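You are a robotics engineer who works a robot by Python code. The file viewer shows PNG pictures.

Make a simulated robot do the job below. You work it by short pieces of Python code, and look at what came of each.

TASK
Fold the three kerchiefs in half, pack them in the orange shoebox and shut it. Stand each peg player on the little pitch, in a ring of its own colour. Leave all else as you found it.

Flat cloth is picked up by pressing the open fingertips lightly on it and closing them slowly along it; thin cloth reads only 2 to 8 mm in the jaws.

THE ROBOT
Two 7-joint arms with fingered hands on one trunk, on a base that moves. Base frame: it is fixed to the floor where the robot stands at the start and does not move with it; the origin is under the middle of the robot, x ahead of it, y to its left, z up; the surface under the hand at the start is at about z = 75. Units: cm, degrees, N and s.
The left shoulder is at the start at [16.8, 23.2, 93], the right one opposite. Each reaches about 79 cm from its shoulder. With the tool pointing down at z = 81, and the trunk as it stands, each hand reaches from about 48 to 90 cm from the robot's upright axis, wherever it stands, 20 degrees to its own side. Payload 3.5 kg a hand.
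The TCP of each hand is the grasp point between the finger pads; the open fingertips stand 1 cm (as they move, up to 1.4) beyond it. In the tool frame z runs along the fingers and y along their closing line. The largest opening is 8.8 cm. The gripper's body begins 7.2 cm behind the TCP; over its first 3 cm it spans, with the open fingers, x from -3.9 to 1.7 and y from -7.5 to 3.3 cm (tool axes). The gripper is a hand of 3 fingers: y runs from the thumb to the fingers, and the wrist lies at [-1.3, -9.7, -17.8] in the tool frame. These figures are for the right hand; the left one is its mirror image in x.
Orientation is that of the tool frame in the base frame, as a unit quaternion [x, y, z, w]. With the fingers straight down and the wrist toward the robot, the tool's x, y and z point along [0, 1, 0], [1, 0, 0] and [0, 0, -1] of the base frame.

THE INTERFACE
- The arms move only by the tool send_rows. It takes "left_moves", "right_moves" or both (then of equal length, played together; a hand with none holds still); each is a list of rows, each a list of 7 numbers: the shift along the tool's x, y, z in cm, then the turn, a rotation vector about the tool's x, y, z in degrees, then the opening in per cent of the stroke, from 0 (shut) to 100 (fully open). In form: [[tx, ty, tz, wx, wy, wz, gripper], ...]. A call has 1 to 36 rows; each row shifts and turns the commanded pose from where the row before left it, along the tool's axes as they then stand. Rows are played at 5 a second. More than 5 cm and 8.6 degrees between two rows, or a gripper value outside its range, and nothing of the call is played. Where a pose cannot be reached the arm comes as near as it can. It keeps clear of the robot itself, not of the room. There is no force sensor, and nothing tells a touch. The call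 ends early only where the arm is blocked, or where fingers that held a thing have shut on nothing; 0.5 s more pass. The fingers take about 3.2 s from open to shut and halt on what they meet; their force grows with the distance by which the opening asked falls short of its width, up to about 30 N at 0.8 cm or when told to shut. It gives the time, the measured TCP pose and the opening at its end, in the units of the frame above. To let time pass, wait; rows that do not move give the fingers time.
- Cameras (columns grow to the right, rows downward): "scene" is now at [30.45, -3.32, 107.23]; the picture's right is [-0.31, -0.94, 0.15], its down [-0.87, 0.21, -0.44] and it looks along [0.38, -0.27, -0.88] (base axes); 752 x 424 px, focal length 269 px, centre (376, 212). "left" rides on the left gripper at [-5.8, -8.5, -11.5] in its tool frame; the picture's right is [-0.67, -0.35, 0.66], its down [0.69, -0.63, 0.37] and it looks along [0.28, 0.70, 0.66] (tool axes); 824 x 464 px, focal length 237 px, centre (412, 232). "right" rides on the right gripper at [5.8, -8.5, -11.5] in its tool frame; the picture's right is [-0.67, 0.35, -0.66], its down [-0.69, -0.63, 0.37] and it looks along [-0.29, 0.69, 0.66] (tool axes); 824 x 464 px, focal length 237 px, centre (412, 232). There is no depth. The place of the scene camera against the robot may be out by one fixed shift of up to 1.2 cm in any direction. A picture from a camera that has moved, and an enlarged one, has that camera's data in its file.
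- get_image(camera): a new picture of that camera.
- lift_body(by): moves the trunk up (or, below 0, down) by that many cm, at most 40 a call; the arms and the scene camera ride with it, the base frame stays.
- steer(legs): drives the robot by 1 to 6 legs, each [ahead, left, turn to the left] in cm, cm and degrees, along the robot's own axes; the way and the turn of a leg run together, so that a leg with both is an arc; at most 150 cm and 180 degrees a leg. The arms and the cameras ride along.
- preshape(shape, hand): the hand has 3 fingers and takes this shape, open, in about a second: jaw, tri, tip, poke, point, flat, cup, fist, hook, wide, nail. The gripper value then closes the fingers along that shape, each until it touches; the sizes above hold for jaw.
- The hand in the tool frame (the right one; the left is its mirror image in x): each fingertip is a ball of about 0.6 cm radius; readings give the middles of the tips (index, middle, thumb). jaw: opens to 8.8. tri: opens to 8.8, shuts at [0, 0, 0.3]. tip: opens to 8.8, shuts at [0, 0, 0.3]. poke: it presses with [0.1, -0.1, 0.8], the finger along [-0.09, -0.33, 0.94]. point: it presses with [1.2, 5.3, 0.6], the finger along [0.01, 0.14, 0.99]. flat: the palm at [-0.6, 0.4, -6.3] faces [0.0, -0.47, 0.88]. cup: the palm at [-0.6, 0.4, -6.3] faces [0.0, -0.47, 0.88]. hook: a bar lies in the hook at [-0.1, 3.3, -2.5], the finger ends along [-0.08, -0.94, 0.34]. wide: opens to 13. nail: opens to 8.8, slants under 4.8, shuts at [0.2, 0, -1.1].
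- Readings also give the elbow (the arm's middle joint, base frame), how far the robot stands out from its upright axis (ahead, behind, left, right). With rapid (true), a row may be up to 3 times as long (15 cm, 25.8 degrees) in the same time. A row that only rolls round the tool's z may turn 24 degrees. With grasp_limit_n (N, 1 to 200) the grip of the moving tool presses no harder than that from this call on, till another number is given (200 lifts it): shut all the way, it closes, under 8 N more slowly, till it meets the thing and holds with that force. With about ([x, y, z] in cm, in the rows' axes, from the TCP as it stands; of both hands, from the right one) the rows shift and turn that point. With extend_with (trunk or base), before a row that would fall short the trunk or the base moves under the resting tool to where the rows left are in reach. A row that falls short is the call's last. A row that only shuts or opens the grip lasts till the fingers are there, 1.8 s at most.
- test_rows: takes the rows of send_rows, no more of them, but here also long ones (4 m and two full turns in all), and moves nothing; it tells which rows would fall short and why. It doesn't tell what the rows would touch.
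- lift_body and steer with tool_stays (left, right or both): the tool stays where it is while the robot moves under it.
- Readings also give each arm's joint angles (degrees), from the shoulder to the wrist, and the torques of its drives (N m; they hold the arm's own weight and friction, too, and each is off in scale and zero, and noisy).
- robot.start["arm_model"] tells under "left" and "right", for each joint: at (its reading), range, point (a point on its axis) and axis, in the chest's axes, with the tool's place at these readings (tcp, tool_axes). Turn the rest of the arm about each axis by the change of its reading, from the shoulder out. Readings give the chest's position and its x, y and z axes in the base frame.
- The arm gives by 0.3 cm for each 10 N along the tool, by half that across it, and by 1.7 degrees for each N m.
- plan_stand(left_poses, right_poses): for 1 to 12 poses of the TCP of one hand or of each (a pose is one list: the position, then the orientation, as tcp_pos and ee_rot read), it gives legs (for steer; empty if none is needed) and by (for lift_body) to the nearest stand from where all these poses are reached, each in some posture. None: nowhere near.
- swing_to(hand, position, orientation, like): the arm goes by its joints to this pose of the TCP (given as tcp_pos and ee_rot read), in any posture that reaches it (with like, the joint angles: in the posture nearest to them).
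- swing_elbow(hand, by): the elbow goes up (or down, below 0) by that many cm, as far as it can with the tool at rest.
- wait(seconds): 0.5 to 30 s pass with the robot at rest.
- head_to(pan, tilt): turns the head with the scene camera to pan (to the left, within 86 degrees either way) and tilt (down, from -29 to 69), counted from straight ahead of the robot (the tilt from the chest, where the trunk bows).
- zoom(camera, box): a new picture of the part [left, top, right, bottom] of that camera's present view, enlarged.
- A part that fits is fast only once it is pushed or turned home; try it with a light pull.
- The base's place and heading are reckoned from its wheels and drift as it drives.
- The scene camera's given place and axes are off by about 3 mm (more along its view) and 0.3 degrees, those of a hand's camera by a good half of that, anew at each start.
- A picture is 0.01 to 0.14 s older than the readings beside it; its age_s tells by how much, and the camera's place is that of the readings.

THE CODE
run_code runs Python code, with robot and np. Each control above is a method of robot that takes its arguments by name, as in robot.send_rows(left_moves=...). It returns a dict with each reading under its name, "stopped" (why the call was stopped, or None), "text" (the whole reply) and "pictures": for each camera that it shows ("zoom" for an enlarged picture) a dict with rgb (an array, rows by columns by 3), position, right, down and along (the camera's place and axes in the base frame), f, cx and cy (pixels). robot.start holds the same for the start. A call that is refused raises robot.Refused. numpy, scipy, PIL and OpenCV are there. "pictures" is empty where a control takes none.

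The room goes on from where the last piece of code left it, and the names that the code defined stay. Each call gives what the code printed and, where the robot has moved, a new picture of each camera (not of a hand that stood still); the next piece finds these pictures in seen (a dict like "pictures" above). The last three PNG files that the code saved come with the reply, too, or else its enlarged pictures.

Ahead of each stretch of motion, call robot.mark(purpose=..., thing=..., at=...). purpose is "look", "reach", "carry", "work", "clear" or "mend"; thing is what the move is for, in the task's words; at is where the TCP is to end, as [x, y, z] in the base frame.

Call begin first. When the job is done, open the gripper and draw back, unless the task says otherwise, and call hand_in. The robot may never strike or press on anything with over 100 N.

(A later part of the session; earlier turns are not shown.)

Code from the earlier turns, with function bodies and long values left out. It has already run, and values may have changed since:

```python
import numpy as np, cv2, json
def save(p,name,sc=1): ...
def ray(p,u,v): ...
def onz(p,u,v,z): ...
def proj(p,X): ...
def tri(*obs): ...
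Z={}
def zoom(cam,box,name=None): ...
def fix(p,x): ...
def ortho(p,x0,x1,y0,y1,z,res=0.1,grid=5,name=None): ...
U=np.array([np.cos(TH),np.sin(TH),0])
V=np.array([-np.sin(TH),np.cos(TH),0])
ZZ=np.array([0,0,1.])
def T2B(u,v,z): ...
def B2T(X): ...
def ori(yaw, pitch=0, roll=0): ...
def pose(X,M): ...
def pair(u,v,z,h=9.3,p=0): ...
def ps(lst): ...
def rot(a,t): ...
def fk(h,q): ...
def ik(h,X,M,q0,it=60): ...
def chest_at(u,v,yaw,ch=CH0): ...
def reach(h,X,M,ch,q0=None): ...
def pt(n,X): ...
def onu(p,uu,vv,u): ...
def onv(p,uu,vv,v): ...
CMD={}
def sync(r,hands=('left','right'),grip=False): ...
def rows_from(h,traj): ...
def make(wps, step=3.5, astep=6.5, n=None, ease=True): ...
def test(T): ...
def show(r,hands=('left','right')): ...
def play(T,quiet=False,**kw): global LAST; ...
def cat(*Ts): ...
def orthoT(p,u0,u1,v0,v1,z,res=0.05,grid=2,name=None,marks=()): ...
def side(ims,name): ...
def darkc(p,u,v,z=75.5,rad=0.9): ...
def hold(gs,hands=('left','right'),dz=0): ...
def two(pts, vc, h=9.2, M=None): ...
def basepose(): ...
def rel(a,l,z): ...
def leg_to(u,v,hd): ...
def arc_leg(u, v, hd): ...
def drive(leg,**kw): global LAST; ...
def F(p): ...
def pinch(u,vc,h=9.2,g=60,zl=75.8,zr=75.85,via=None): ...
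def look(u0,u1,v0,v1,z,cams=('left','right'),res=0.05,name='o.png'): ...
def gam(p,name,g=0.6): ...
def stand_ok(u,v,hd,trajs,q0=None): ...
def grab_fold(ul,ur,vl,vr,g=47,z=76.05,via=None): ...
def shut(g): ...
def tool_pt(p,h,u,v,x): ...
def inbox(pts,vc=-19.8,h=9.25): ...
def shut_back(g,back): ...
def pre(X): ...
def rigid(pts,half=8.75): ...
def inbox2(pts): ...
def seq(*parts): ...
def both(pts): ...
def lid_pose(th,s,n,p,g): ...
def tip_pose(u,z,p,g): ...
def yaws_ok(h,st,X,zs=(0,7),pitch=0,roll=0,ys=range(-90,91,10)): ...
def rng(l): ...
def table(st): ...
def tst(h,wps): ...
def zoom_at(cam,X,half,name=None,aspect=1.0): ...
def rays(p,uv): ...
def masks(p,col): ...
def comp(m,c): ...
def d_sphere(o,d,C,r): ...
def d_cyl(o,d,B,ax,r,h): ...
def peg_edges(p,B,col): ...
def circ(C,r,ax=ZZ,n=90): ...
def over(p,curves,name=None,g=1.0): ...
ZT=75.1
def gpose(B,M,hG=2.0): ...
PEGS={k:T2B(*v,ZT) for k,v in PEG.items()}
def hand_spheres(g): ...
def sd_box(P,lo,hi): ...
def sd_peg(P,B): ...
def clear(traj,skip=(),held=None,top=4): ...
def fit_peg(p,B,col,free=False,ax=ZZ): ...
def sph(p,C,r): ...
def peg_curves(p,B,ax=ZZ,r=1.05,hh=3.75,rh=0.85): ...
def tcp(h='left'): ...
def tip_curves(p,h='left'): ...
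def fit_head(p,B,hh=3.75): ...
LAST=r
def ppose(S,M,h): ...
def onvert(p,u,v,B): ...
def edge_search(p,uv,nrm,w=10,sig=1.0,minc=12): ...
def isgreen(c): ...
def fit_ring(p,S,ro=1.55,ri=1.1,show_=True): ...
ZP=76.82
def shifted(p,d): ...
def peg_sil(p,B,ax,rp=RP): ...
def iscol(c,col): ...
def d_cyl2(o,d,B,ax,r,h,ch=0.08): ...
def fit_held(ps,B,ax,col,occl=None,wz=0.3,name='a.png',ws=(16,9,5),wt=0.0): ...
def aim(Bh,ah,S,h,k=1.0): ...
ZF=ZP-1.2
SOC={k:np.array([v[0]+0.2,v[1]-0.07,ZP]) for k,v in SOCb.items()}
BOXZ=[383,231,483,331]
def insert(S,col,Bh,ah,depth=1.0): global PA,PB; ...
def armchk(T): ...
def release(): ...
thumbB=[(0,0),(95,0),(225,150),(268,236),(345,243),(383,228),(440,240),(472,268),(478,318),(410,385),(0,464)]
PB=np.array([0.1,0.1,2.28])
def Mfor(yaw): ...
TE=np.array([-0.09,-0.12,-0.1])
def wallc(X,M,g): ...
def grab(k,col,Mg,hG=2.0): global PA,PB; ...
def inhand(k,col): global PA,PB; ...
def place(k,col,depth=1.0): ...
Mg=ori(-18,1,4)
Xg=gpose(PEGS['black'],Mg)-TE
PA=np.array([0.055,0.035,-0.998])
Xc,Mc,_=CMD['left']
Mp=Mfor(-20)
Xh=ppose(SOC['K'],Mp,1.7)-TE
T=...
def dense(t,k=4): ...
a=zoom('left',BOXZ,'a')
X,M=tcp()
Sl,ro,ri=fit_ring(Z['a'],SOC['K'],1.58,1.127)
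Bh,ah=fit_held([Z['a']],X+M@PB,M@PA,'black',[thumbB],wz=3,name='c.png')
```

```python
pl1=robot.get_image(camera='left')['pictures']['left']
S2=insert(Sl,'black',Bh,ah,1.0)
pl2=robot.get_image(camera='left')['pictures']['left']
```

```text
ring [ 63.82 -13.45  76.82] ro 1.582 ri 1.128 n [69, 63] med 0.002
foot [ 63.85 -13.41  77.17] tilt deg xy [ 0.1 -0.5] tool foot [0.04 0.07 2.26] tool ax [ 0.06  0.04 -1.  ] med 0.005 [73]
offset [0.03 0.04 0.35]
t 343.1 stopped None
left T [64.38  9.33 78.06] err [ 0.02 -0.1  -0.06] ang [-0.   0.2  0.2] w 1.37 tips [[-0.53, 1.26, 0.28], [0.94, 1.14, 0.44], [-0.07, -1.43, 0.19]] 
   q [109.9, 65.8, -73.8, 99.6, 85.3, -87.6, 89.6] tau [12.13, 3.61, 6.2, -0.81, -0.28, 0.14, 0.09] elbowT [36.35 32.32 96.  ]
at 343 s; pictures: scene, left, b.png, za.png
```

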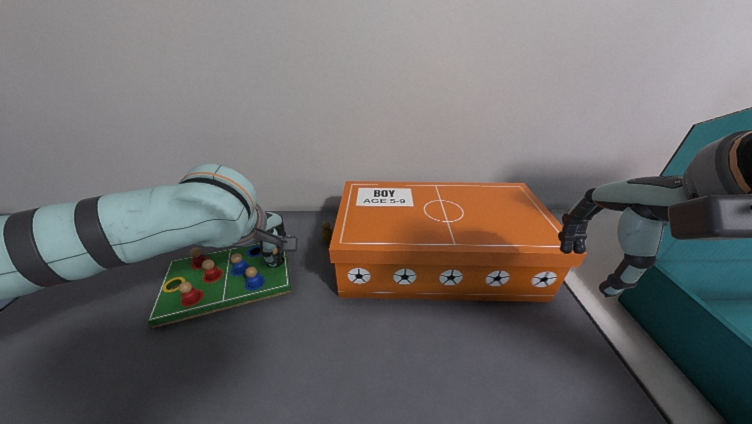

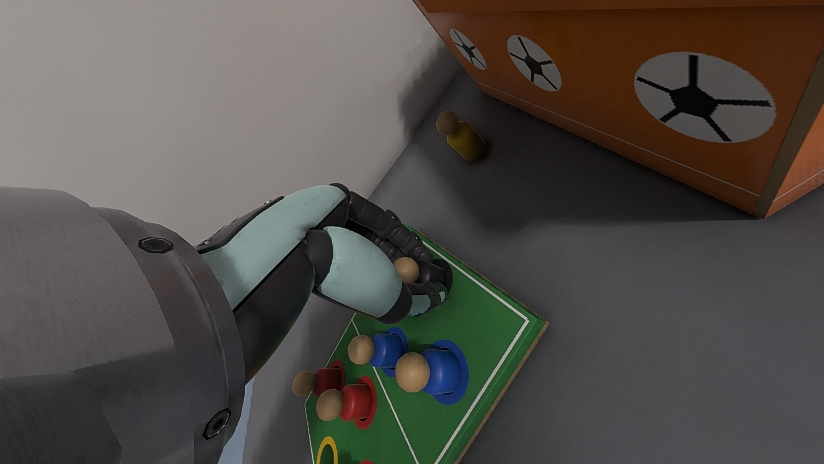

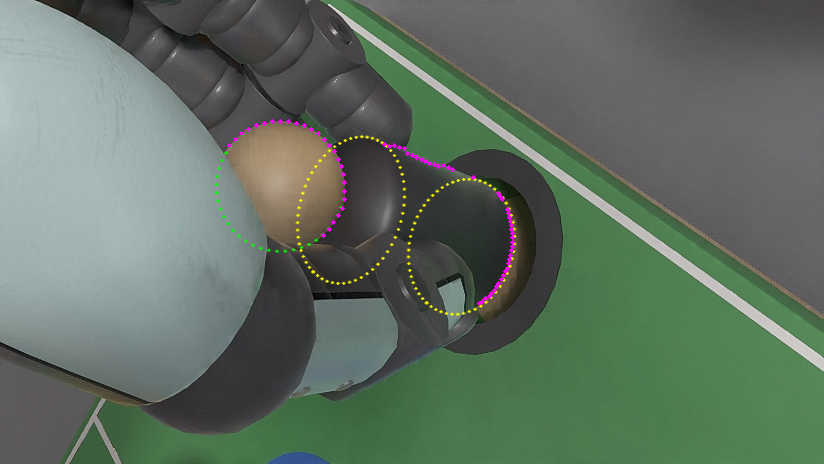

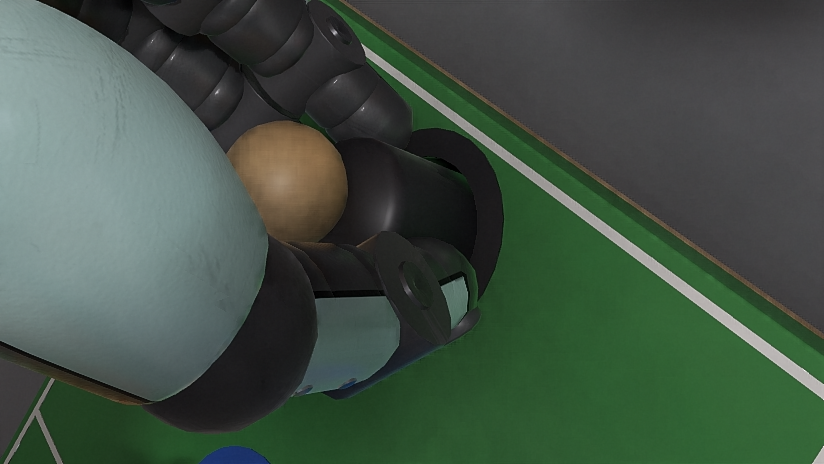

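```python
PEGS['black']=np.r_[S2[:2],ZF];SOC['K']=S2
print('foot',[B2T(onz(pl1,*uv,ZT)) for uv in ((497,116),(748,248))],[B2T(onz(pl2,*uv,ZT)) for uv in ((483,93),(762,218))])
for z in (86.3,86.5,86.8): print(z,'lid edge',[B2T(onz(pl1,*uv,z)) for uv in ((421,16),(820,22))])
print('skirt',[B2T(onz(pl2,*uv,83.3)) for uv in ((429,12),(820,6))],[B2T(onz(pl1,*uv,83.3)) for uv in ((456,50),(820,141))])
y=zoom_at('left',PEGS['yellow']+2*ZZ,45)
B,_=fit_held([y],PEGS['yellow'],ZZ,'yellow',None,wz=30,wt=30,name='c.png',ws=(25,15,9,5));print(B2T(B));PEGS['yellow']=B
def lidc(X,M,g):
    C,r,nm=hand_spheres(g);P=X+C@M.T;PT=np.stack([P@U,P@V,P[:,2]],1)
    d=np.minimum(sd_box(PT,(57,-37,83),(78,-2.3,86.6)),sd_box(PT,(57.8,-36.3,75),(77.5,-2.8,86)))-r;j=d.argmin();return round(d[j],2),nm[j]
ch=(np.array(LAST['chest position']),np.array(LAST['chest axes']).T)
for yaw in (-40,-30,-20,-10):
    for ro_ in (-5,-10,-15,-20):
        M=ori(yaw,2,ro_);X=gpose(PEGS['yellow'],M);q,e,P=reach('left',X,M,ch,LAST['left_joint angles'])
        print(yaw,ro_,min(lidc(X+d*ZZ,M,40) for d in (0,1,2,3,4,5,6)),round(e,2),q.round(0))
```

```text
foot [array([77.38, -3.05, 75.1 ]), array([57.9 , -2.63, 75.1 ])] [array([77.22, -3.14, 75.1 ]), array([57.9 , -2.63, 75.1 ])]
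86.3 lid edge [array([77.45, -2.9 , 86.3 ]), array([58.28, -2.28, 86.3 ])]
86.5 lid edge [array([76.67, -2.69, 86.5 ]), array([58.18, -2.09, 86.5 ])]
86.8 lid edge [array([75.49, -2.38, 86.8 ]), array([58.04, -1.82, 86.8 ])]
skirt [array([76.03, -3.18, 83.3 ]), array([58.38, -2.62, 83.3 ])] [array([75.94, -3.05, 83.3 ]), array([57.69, -2.44, 83.3 ])]
foot [ 68.43 -24.01  75.1 ] tilt deg xy [0. 0.] tool foot [-8.38  7.94  2.65] tool ax [ 0.07  0.04 -1.  ] med 0.013 [101]
[72.51  1.22 75.1 ]
-40 -5 (np.float64(0.52), 'finger') 0.01 [108.  47. -66.  65.  93. -67.  45.]
-40 -10 (np.float64(0.82), 'finger') 0.0 [106.  48. -65.  64.  98. -65.  42.]
-40 -15 (np.float64(1.13), 'finger') 0.0 [105.  48. -63.  62. 102. -63.  39.]
-40 -20 (np.float64(1.44), 'finger') 0.0 [104.  48. -61.  61. 107. -62.  36.]
-30 -5 (np.float64(0.27), 'cam') 0.02 [109.  47. -69.  68.  87. -71.  62.]
-30 -10 (np.float64(0.86), 'cam') 0.03 [107.  48. -67.  68.  90. -67.  60.]
-30 -15 (np.float64(1.62), 'cam') 0.0 [106.  49. -65.  68.  92. -64.  57.]
-30 -20 (np.float64(1.92), 'finger') 0.0 [104.  50. -64.  67.  96. -61.  55.]
-20 -5 (np.float64(0.27), 'cam') 0.01 [110.  46. -71.  69.  83. -76.  77.]
-20 -10 (np.float64(0.68), 'cam') 0.01 [109.  48. -69.  70.  84. -72.  76.]
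-20 -15 (np.float64(1.03), 'cam') 0.01 [107.  49. -67.  71.  85. -67.  75.]
-20 -20 (np.float64(1.56), 'cam') 0.01 [105.  51. -66.  72.  86. -63.  74.]
-10 -5 (np.float64(0.27), 'cam') 0.01 [112.  44. -73.  69.  82. -82.  91.]
-10 -10 (np.float64(0.68), 'cam') 0.01 [110.  46. -71.  71.  81. -78.  91.]
-10 -15 (np.float64(0.98), 'cam') 0.0 [108.  48. -70.  73.  80. -73.  91.]
-10 -20 (np.float64(1.18), 'cam') 0.0 [106.  50. -68.  75.  80. -68.  91.]
at 343 s; pictures: c.png
```

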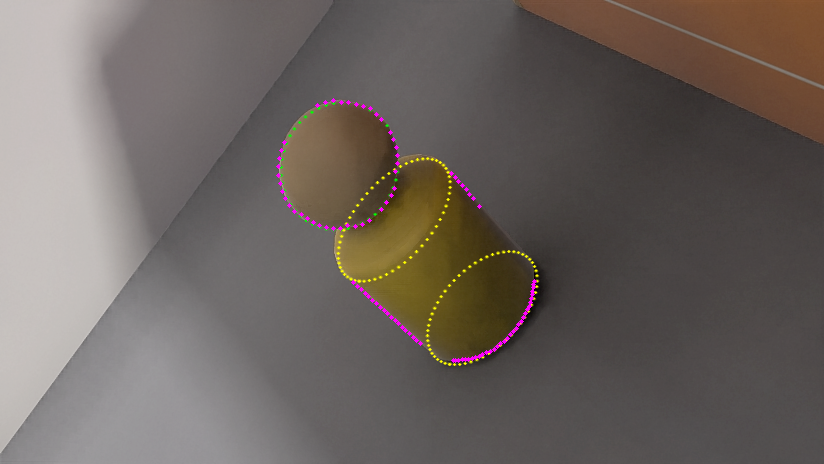

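```python
Xc,Mc,_=CMD['left']
robot.mark(purpose='clear',thing='black peg player',at=list(map(float,Xc+4.5*ZZ)))
Xc,Mc=release()
Mg=ori(-32,2,-14);Xg=gpose(PEGS['yellow'],Mg)-TE
T=make({'left':[(Xc+2.0*ZZ,Mc,38),(Xc+4.6*ZZ+0.3*U,ori(-21,2,1),38),(T2B(69.5,4.5,83.3),ori(-28,2,-10),39),(Xg+4.0*ZZ+0.2*V,Mg,40)]},step=3.0)
clear(dense(T['left']),top=5);print(min(lidc(*w) for w in dense(T['left'])));armchk(T);test(T)
robot.mark(purpose='reach',thing='yellow peg player',at=list(map(float,Xg)))
play(T)
a=zoom_at('left',PEGS['yellow']+2.5*ZZ,55,'a')
B,_=fit_held([a],PEGS['yellow'],ZZ,'yellow',None,wz=30,wt=30,name='c.png',ws=(25,15,9,5));print(B2T(B))
```

```text
[('black', (0.51, 0, 'finger')), ('pitch', (0.54, 0, 'thumb')), ('blue2', (1.14, 0, 'thumb')), ('yellow', (1.87, 31, 'thumb')), ('lid', (2.23, 31, 'finger'))]
(np.float64(2.03), 'finger')
purple (np.float64(20.4), 2, array([36., 33., 97.])) zmin 92.5 q end [109.  50. -63.  66.  97. -69.  54.] elbow end [40. 25. 94.] max dq [2. 5. 2. 8. 3. 5. 7.] e 0.0
every row is in reach
left fingertips at the last pose, as now bent (base frame): [[70.1, -25.5, 81.3], [70.9, -24.4, 81.0], [66.5, -22.7, 81.1]]
t 346.5 stopped None
left T [72.58  1.49 81.46] err [ 0.05 -0.02 -0.07] ang [-0.1 -0.   0.4] w 3.23 tips [[-0.55, 2.23, 0.37], [0.9, 2.27, 0.48], [-0.01, -2.4, 0.36]] 
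   q [109.5, 50.5, -63.9, 67.7, 97.0, -69.1, 56.0] tau [14.53, 5.29, 5.74, 0.47, -0.16, 0.45, 0.09] elbowT [40.01 25.57 94.1 ]
foot [ 68.32 -23.87  75.1 ] tilt deg xy [ 0. -0.] tool foot [ 1.33 -0.41  6.21] tool ax [-0.24  0.04 -0.97] med 0.006 [44]
[72.36  1.32 75.1 ]
at 347 s; pictures: scene, left, za.png, c.png
```

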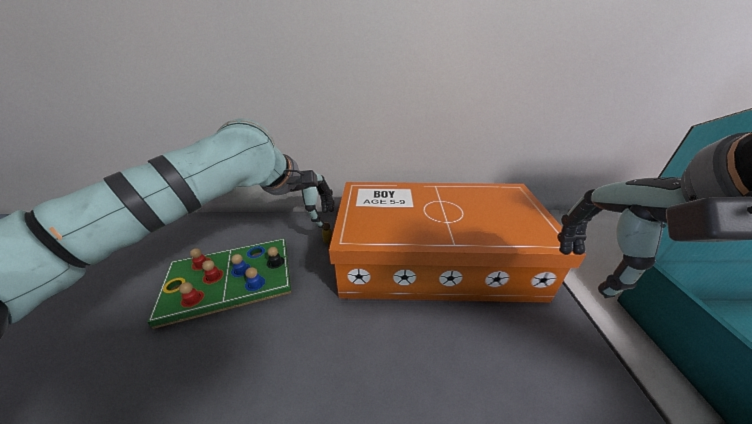

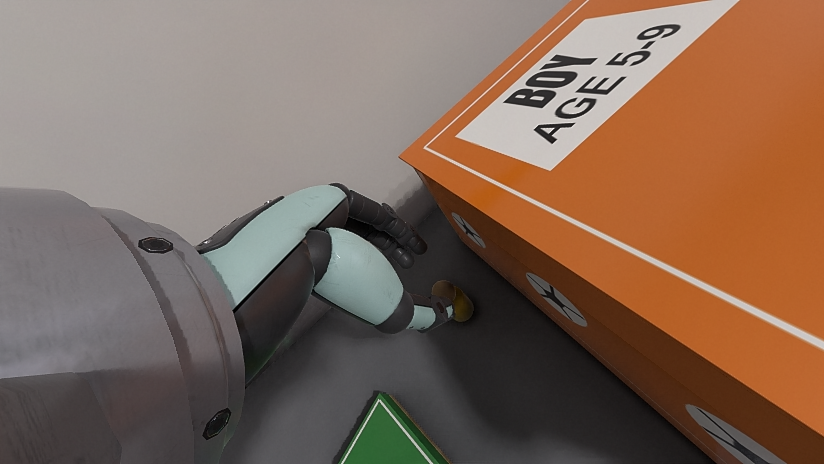

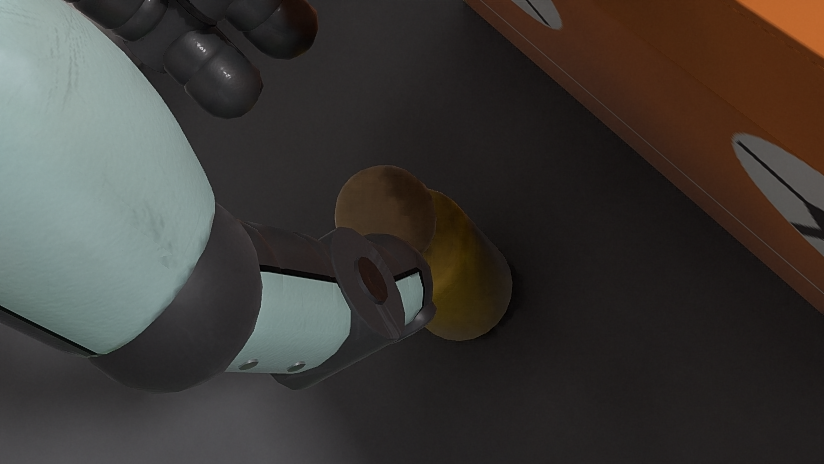

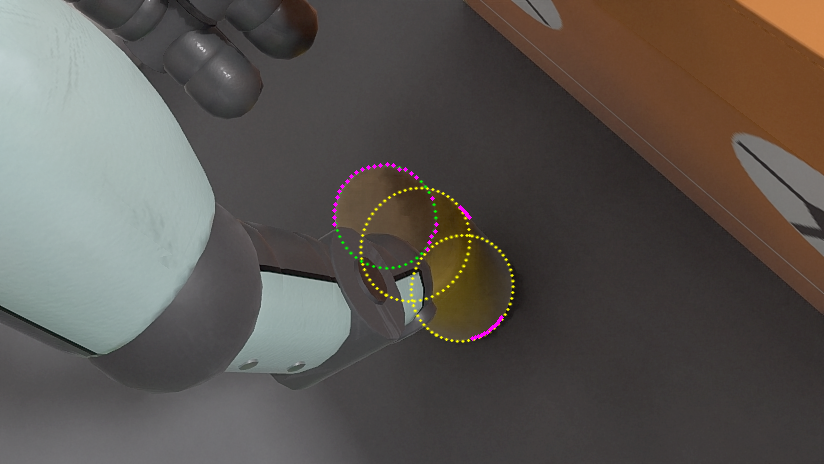

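```python
PEGS['yellow']=B
_ic=iscol
def iscol(c,col):
    if col=='yellow':
        r,g,b=c.T;return (r>b*1.2)&(g>b*1.08)
    return _ic(c,col)
grab('yellow','yellow',Mg)
inhand('yellow','yellow')
```

```text
[('yellow', (0.72, 4, 'finger')), ('lid', (1.94, 4, 'cam')), ('box', (2.69, 4, 'finger'))]
foot [ 68.39 -23.89  75.1 ] tilt deg xy [0. 0.] tool foot [ 0.72 -0.02  2.21] tool ax [-0.24  0.04 -0.97] med 0.012 [72]
shift [ 0.07 -0.02  0.  ]
corr [0.09 0.05 0.  ]
t 349.3 stopped None
left T [72.35  1.17 77.42] err [ 0.04 -0.1  -0.07] ang [ 0. -0. -0.] w 1.12 tips [[-0.55, 1.15, 0.46], [0.91, 1.18, 0.39], [0.03, -1.46, 0.28]] 
   q [105.4, 49.8, -64.3, 69.3, 92.9, -64.9, 55.9] tau [15.02, 5.28, 5.73, 0.31, -0.07, 0.35, 0.08] elbowT [39.91 25.85 92.  ]
[ 0.72 -0.03  2.21] [-0.24  0.03 -0.97]
foot [ 68.33 -23.88  75.08] tilt deg xy [2.2 0.7] tool foot [ 0.7  -0.08  2.23] tool ax [-0.21  0.06 -0.98] med 0.005 [55]
at 349 s; pictures: scene, left, a.png, b.png
```

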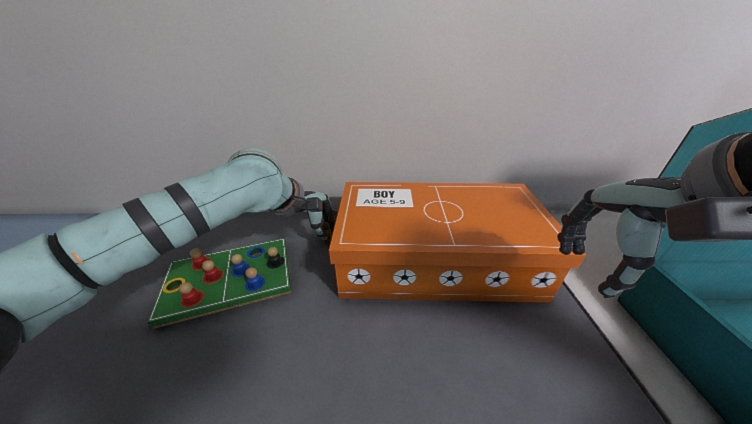

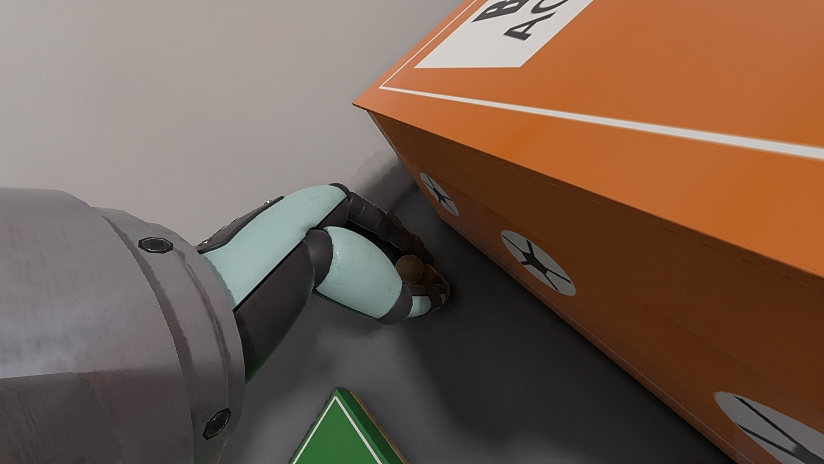

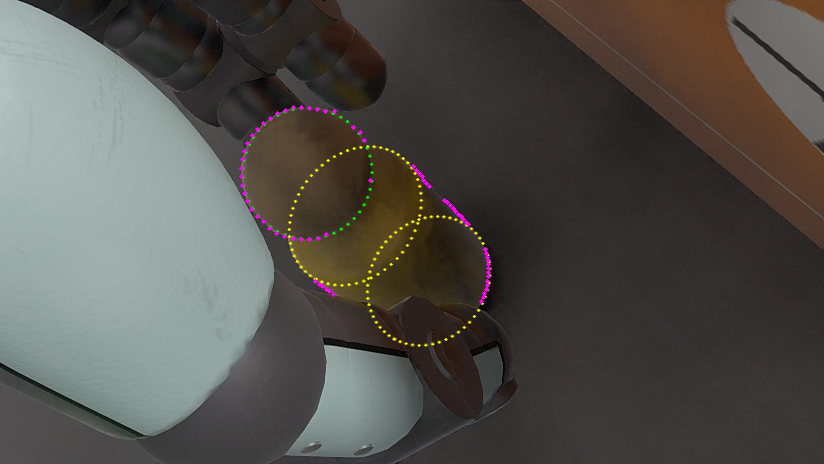

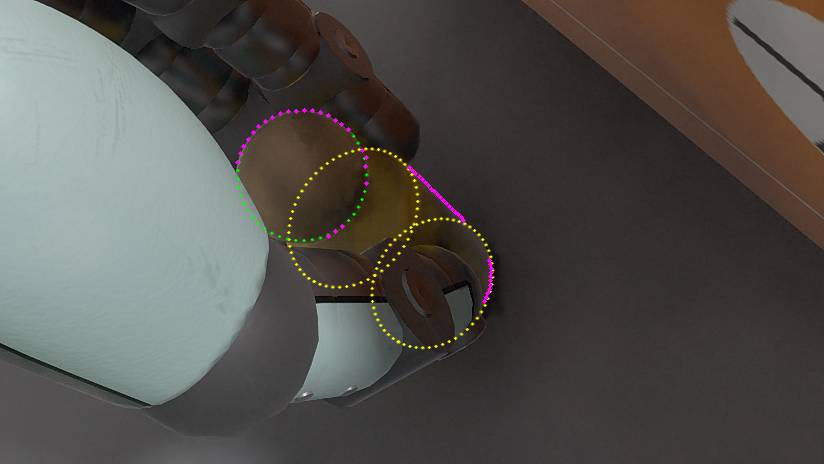

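```python
for yaw in (-15,-8,0,8,15):
    Mp=Mfor(yaw);print(yaw,end=' ');clear([(ppose(SOC['Y'],Mp,-1),Mp,g) for g in (0,38)],skip=['yellow'],top=3)
Xc,Mc,_=CMD['left'];Mp=Mfor(0);Xh=ppose(SOC['Y'],Mp,1.6)-TE
T=make({'left':[(Xc+3*ZZ+0.3*V,Mc,0),(T2B(70.5,6,84.3),Mfor(-27),0),(T2B(61.5,20,85),Mfor(-6),0),(Xh+2.2*ZZ-0.3*V,Mp,0),(Xh,Mp,0)]},step=3.3)
clear(dense(T['left']),skip=['yellow'],held=PB+PA,top=5);armchk(T);test(T)
robot.mark(purpose='carry',thing='yellow peg player',at=list(map(float,ppose(SOC['Y'],Mp,-1))))
play(T)
a=zoom('left',BOXZ,'a');c=zoom_at('scene',SOC['Y']+2.5*ZZ,35,'c')
```

```text
-15 [('pitch', (0.24, 1, 'thumb')), ('red1', (0.79, 1, 'finger')), ('red3', (2.36, 1, 'thumb'))]
-8 [('pitch', (0.24, 1, 'thumb')), ('red1', (1.13, 1, 'finger')), ('red3', (2.07, 1, 'thumb'))]
0 [('pitch', (0.24, 1, 'thumb')), ('red1', (1.48, 1, 'finger')), ('red3', (1.74, 1, 'thumb'))]
8 [('pitch', (0.24, 1, 'thumb')), ('red3', (1.41, 1, 'thumb')), ('red1', (1.8, 1, 'finger'))]
15 [('pitch', (0.24, 1, 'thumb')), ('red3', (1.06, 1, 'thumb')), ('red1', (2.06, 1, 'finger'))]
[('pitch', (1.6, 51, 'peg')), ('lid', (2.18, 4, 'finger')), ('red2', (2.41, 36, 'peg')), ('red1', (2.45, 51, 'finger')), ('blue1', (2.7, 31, 'peg'))]
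purple (np.float64(16.0), 12, array([24., 42., 98.])) zmin 92.3 q end [ 99.  96. -68. 112.  86. -72.  95.] elbow end [24. 42. 98.] max dq [3. 5. 1. 6. 3. 3. 6.] e 0.03
every row is in reach
left fingertips at the last pose, as now bent (base frame): [[65.3, 1.9, 80.5], [65.4, 3.3, 80.2], [62.7, 2.4, 80.3]]
t 352.3 stopped None
left T [59.33 24.59 80.64] err [-0.07 -0.02 -0.15] ang [-0.3 -0.1  0.2] w 1.04 tips [[-0.55, 1.15, 0.46], [1.02, 1.22, 0.49], [-0.08, -1.52, 0.28]] 
   q [98.7, 96.5, -66.9, 113.1, 86.4, -71.8, 96.4] tau [8.75, 4.71, 6.08, -1.23, -0.21, 0.11, 0.07] elbowT [23.75 42.16 98.4 ]
at 352 s; pictures: scene, left, za.png, zc.png
```

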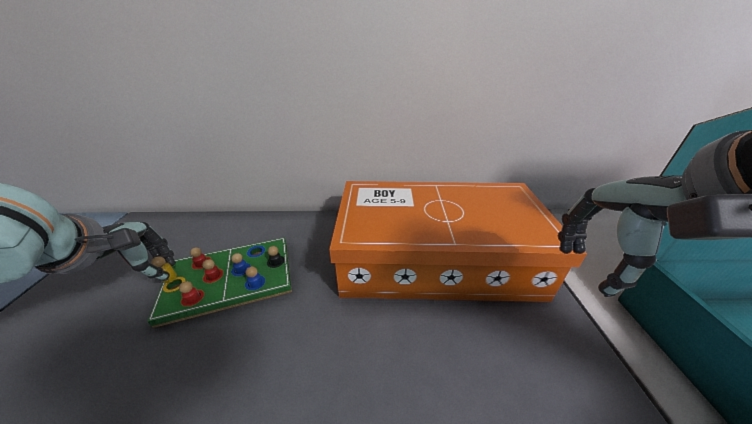

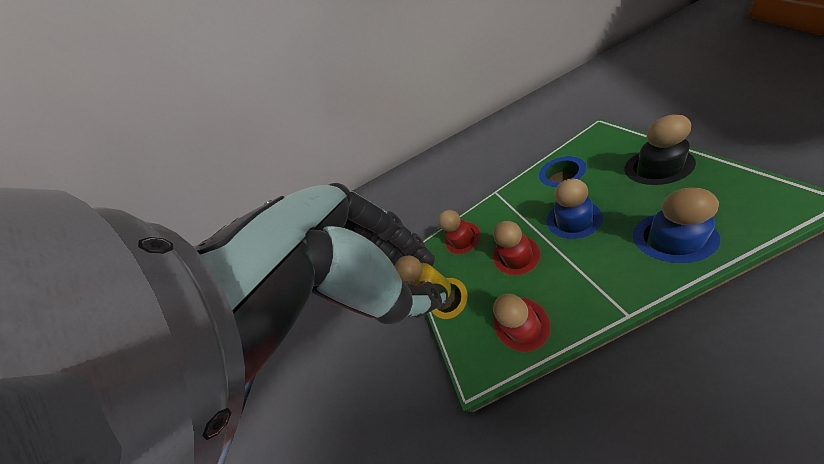

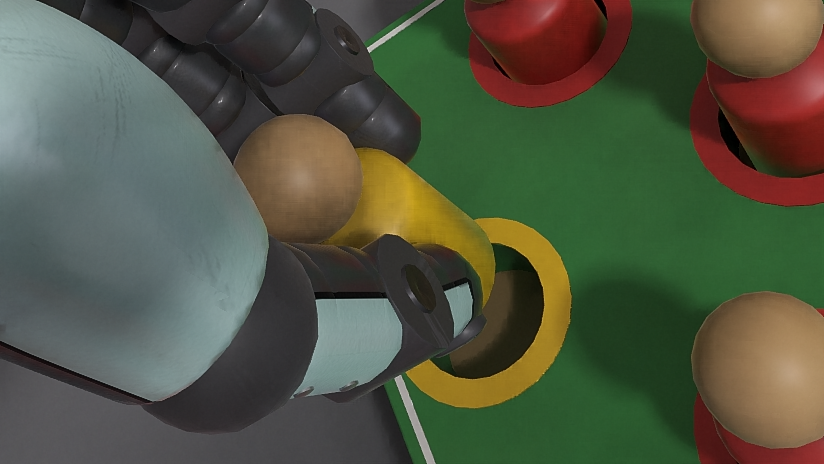

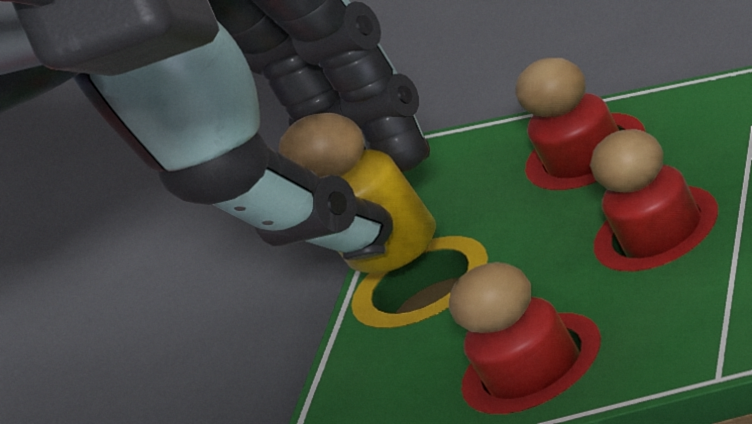

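```python
X,M=tcp()
thumbB=[(0,0),(95,0),(232,160),(270,236),(345,245),(383,230),(445,242),(478,272),(490,325),(410,385),(0,464)];thumbA=thumbB
Sl,ro,ri=fit_ring(Z['a'],SOC['Y'],1.58,1.127)
cs=F(Z['c']);Ss,_,_=fit_ring(cs,onz(cs,420,281,ZP),1.57,1.113);cs2=shifted(cs,Sl-Ss)
Bh,ah=fit_held([Z['a']],X+M@PB,M@PA,'yellow',[thumbB],wz=3,name='b.png');print(Bh-Sl)
Bh2,ah2=fit_held([Z['a'],cs2],Bh,ah,'yellow',[thumbB,[(200,100),(275,150),(345,178),(392,215),(385,260),(340,262),(200,220)]],wz=0.3,ws=(9,7,5));print(Bh2-Sl)
```

```text
ring [64.27  2.57 76.82] ro 1.584 ri 1.134 n [78, 77] med 0.001
ring [63.84  2.46 76.82] ro 1.57 ri 1.111 n [66, 116] med 0.004
foot [64.21  2.58 78.37] tilt deg xy [-0.7  2.7] tool foot [ 0.57 -0.1   2.2 ] tool ax [-0.16  0.05 -0.99] med 0.002 [67]
[-0.06  0.01  1.55]
foot [64.21  2.6  78.31] tilt deg xy [-0.2  2.7] tool foot [ 0.6  -0.11  2.25] tool ax [-0.16  0.06 -0.98] med 0.015 [67, 73]
[-0.06  0.04  1.49]
at 352 s; pictures: b.png, a.png
```

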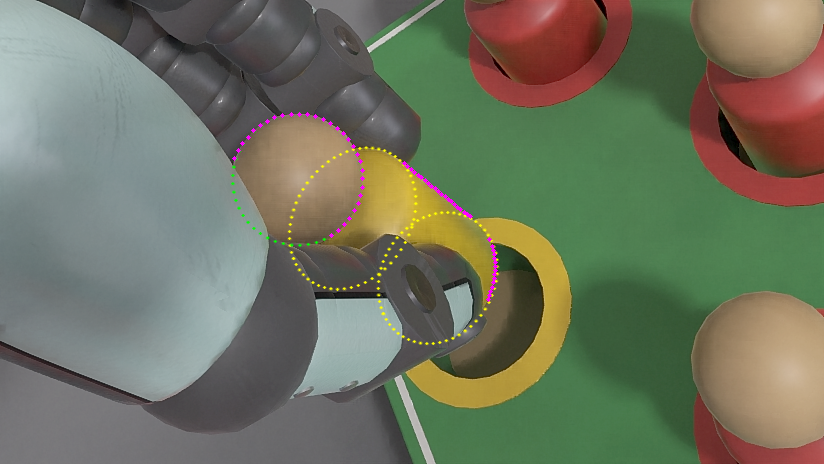

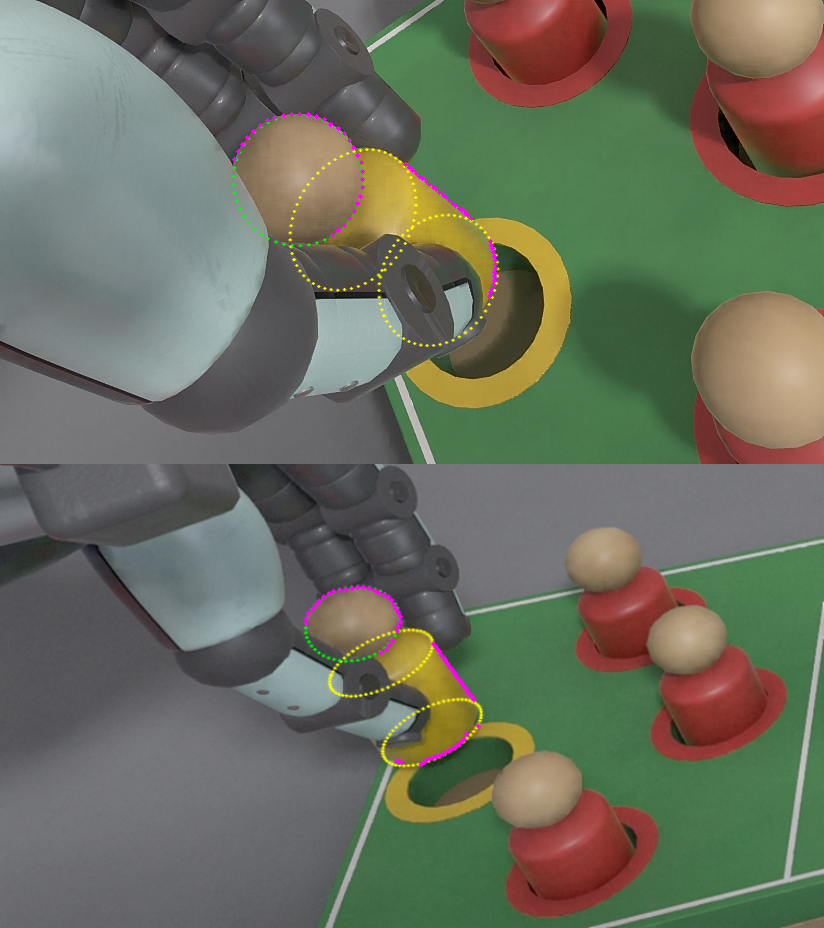

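```python
S2=insert(Sl,'yellow',(Bh+Bh2)/2,(ah+ah2)/np.linalg.norm(ah+ah2),0.95)
```

```text
ring [64.28  2.58 76.82] ro 1.587 ri 1.136 n [73, 67] med 0.002
foot [64.29  2.58 77.21] tilt deg xy [0.4 0.1] tool foot [ 0.6  -0.09  2.22] tool ax [-0.16  0.06 -0.98] med 0.002 [66]
offset [ 0.02 -0.01  0.39]
t 354.4 stopped None
left T [59.47 24.53 78.14] err [-0.02 -0.01 -0.14] ang [-0.4  0.1  0.2] w 1.04 tips [[-0.55, 1.15, 0.46], [1.02, 1.22, 0.49], [-0.08, -1.52, 0.28]] 
   q [96.9, 94.1, -68.0, 112.8, 83.3, -72.9, 97.9] tau [8.56, 5.34, 6.33, -0.79, -0.29, 0.13, 0.09] elbowT [24.71 41.87 97.5 ]
at 354 s; pictures: scene, left, b.png, za.png
```

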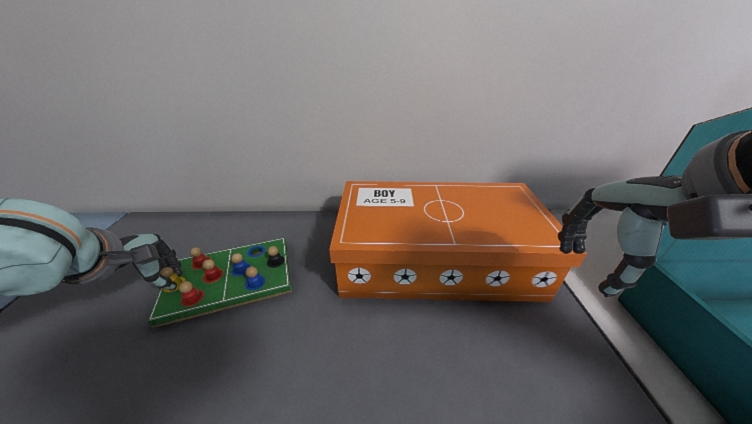

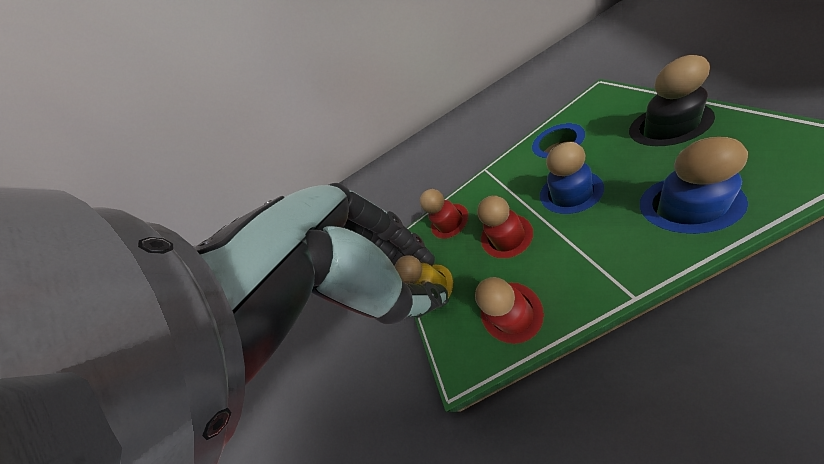

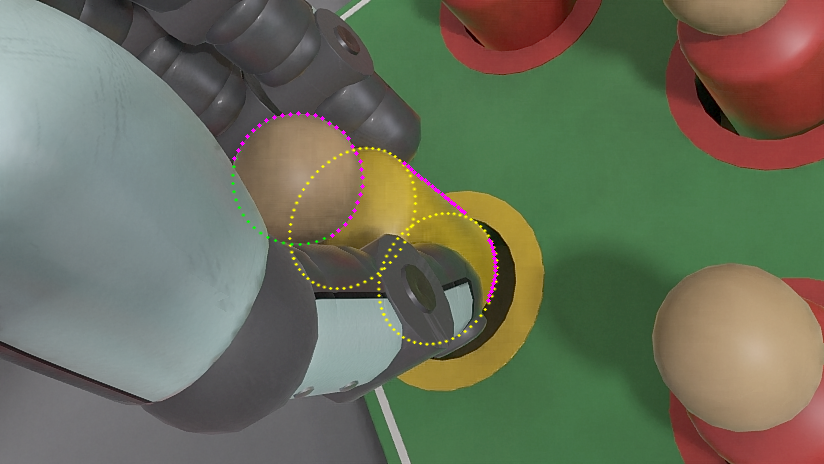

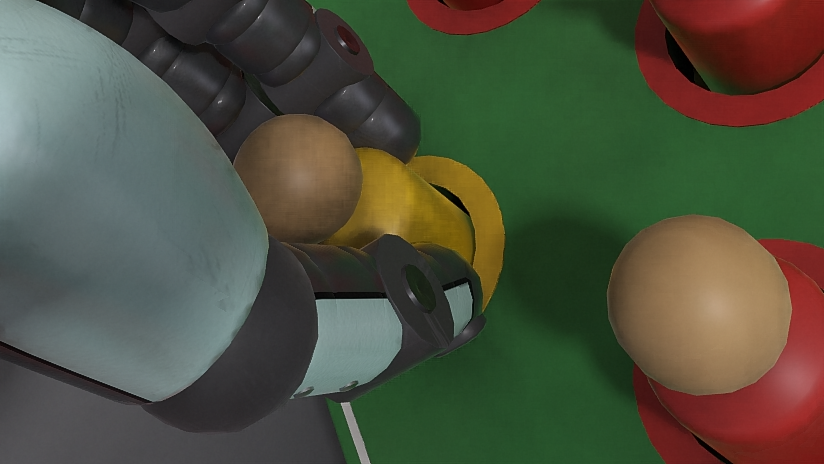

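```python
PEGS['yellow']=np.r_[S2[:2],ZF];SOC['Y']=S2
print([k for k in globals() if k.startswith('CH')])
Xc,Mc,_=CMD['left']
for back in (5,7):
    for yaw in (-30,-20):
        sh=back*U;Mg=ori(yaw,1,6);Xg=gpose(PEGS['blue3'],Mg)+sh-1.0*U;Mp=ori(4,1,6);Xp=gpose(SOC['Bf']-ZZ,Mp)+sh+0.7*U
        W=[(Xc+5*ZZ,Mc,38),(T2B(48,8,85),ori(-15,1,0),39),(Xg+4*ZZ,Mg,40),(Xg,Mg,40),(Xg+6*ZZ,Mg,40),(Xp+6*ZZ,Mp,40),(Xp,Mp,40)]
        T=make({'left':W},step=4.5,astep=8)
        rows=rows_from('left',W)
        print(back,yaw,robot.test_rows(left_moves=rows)['text'][:200].split('\n')[0]);armchk(T)
for yaw in (-4,0,4,8):
    M=ori(yaw,1,6);print(yaw,end=' ');clear([(gpose(SOC['Bf']-ZZ,M),M,g) for g in (0,38)],top=4)
```

```text
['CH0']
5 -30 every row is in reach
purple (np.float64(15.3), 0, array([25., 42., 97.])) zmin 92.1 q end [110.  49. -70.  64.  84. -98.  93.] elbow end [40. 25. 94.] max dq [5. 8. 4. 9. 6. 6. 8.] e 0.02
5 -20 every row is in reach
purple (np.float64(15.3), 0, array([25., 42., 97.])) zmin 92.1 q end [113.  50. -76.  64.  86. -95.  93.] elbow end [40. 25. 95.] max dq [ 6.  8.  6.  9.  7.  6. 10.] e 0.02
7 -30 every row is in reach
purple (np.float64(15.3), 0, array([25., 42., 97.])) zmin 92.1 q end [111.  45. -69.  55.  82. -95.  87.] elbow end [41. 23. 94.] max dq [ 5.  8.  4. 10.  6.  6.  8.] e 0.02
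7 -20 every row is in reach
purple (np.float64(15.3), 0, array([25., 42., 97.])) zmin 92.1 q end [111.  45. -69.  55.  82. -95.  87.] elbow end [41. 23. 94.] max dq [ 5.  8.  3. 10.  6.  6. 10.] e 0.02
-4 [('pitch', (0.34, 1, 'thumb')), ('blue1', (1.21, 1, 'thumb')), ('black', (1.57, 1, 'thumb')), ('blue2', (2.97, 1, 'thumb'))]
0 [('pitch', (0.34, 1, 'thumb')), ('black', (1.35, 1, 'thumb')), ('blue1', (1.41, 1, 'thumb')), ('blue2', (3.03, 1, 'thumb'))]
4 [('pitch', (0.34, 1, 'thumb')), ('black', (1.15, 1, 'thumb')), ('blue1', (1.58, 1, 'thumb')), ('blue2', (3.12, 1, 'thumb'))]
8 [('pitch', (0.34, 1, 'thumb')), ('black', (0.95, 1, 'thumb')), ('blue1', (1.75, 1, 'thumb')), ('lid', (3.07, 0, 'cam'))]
at 354 s; pictures: scene
```

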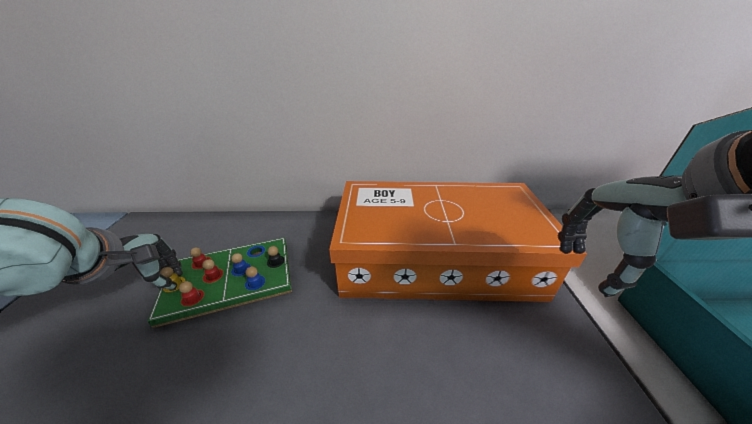

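```python
robot.mark(purpose='clear',thing='yellow peg player',at=list(map(float,Xc+4.5*ZZ)))
Xc,Mc=release()
Mg=ori(-25,1,6);Xg=gpose(PEGS['blue3'],Mg)-TE
T=make({'left':[(Xc+2.0*ZZ,Mc,38),(Xc+5.2*ZZ-0.3*U,Mc,38),(T2B(52,15,85),ori(-7,2,-5),39),(T2B(39.5,-5.5,83.5),ori(-22,1,4),40),(Xg+4.6*ZZ+6*U,Mg,40)]},step=3.6)
clear(dense(T['left']),top=4);armchk(T);r=test(T);assert r['text'].startswith('every')
robot.mark(purpose='reach',thing='blue peg player',at=list(map(float,Xg)))
play(T,quiet=True)
keep=CMD['left'][0]-tcp()[0]
r=drive([-6.0,0,0]);CMD['left'][0]=CMD['left'][0]+keep
a=zoom_at('left',PEGS['blue3']+2.5*ZZ,55,'a');PEGS['blue3']=fit_head(a,PEGS['blue3'])
```

```text
[('yellow', (0.57, 0, 'thumb')), ('pitch', (0.73, 0, 'thumb')), ('red1', (1.45, 0, 'finger')), ('red3', (1.85, 0, 'thumb'))]
purple (np.float64(15.5), 0, array([25., 42., 98.])) zmin 92.2 q end [ 141.   36.  -81.  131.  121. -120.  159.] elbow end [ 39.  15. 107.] max dq [4. 7. 2. 6. 5. 6. 7.] e 0.03
every row is in reach
left fingertips at the last pose, as now bent (base frame): [[32.2, -23.8, 81.7], [32.8, -22.5, 81.8], [28.2, -21.3, 81.8]]
base [-10.83  -8.02   0.  ] -20.7 stopped None
t 361.1 stopped None
left T [ 30.15 -10.54  82.01] err [0. 0. 0.] ang [0. 0. 0.] w 3.3 tips [[-0.59, 2.43, 0.43], [0.93, 2.32, 0.34], [0.04, -2.39, 0.35]] 
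   q [143.3, 36.4, -83.2, 131.5, 120.3, -116.4, 158.3] tau [10.18, 4.22, 5.07, -1.73, -0.23, -0.2, 0.09] elbowT [ 31.9   14.36 108.3 ]
right T [ 42.46 -30.02  91.99] err [0. 0. 0.] ang [0. 0. 0.] w 4.21 tips [[0.6, 2.72, 0.3], [-0.91, 2.78, 0.44], [-0.03, -2.82, 0.33]] 
   q [146.3, 91.5, -89.9, 126.1, -120.4, 94.9, -141.8] tau [8.5, -1.46, 5.71, -1.95, -0.23, -0.14, -0.05] elbowT [ 17.79 -55.58 106.4 ]
head fit [ 30.1  -10.14  75.1 ] base [ 24.72 -19.95  75.1 ] r 0.826 res 0.02
at 361 s; pictures: scene, right, left, za.png
```

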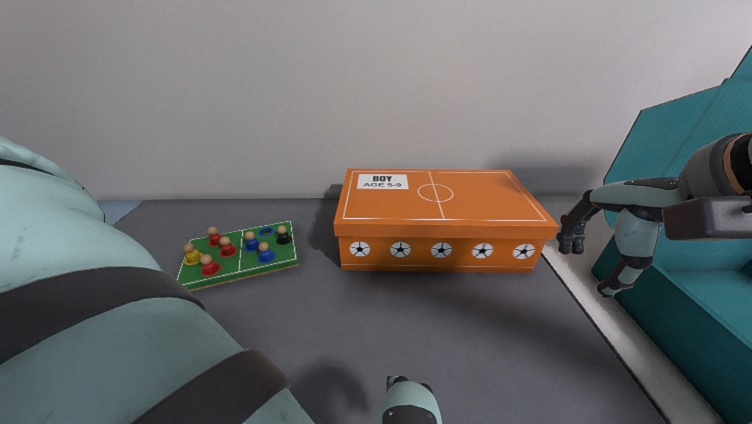

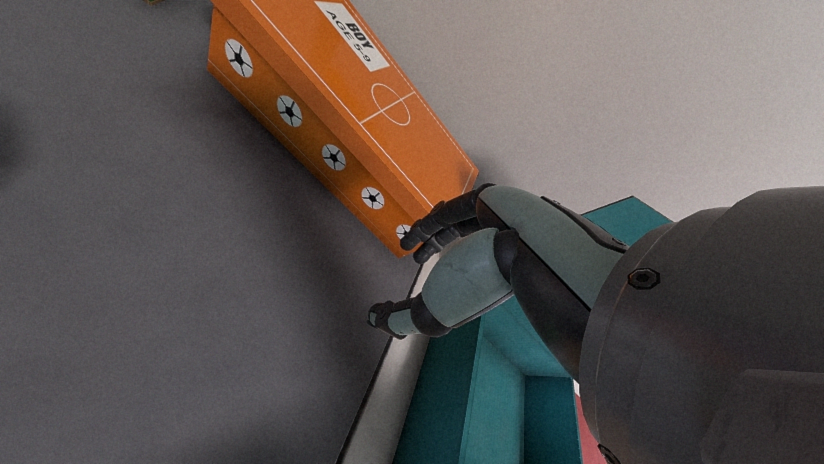

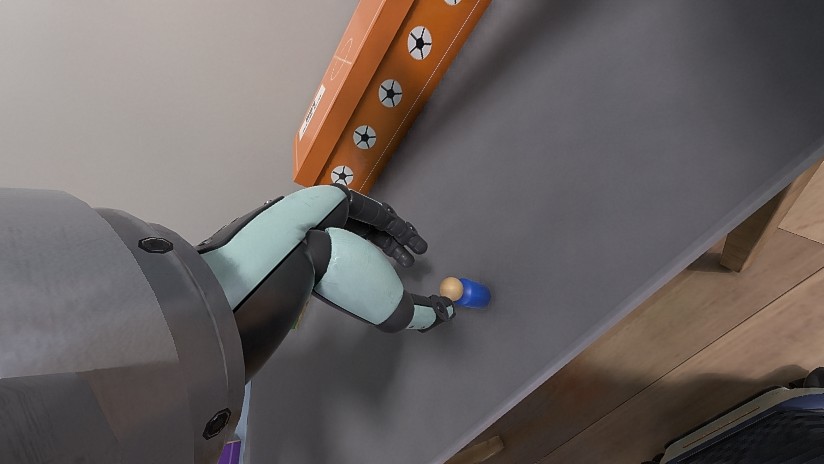

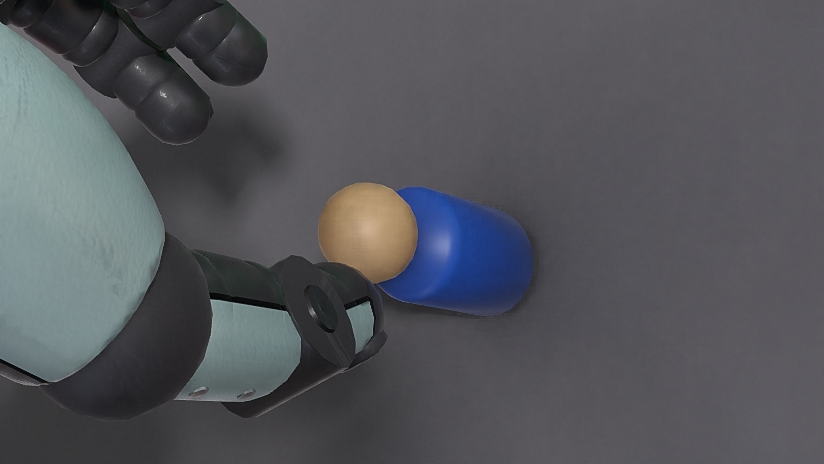

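```python
grab('blue3','blue',Mg)
inhand('blue3','blue')
```

```text
[('blue3', (0.7, 4, 'finger')), ('lid', (21.37, 0, 'finger')), ('box', (22.17, 0, 'finger'))]
foot [ 24.73 -19.93  75.1 ] tilt deg xy [ 0. -0.] tool foot [-0.07  0.05  2.33] tool ax [ 0.11  0.02 -0.99] med 0.007 [94]
shift [0.02 0.02 0.  ]
corr [ 0.07 -0.04  0.  ]
t 363.8 stopped None
left T [ 30.01 -10.28  77.44] err [-0.06 -0.09  0.05] ang [ 0.1 -0.1  0. ] w 1.2 tips [[-0.49, 1.14, 0.4], [0.94, 1.32, 0.44], [0.0, -1.46, 0.27]] 
   q [139.1, 33.2, -88.6, 133.6, 112.3, -115.1, 162.9] tau [9.9, 3.64, 4.87, -1.35, -0.28, -0.17, 0.07] elbowT [ 33.11  13.1  105.7 ]
[-0.08  0.05  2.35] [ 0.11  0.02 -0.99]
foot [ 24.81 -19.81  75.11] tilt deg xy [ 0.4 -2.3] tool foot [0.07 0.06 2.35] tool ax [ 0.07  0.04 -1.  ] med 0.002 [69]
at 364 s; pictures: scene, left, a.png, b.png
```

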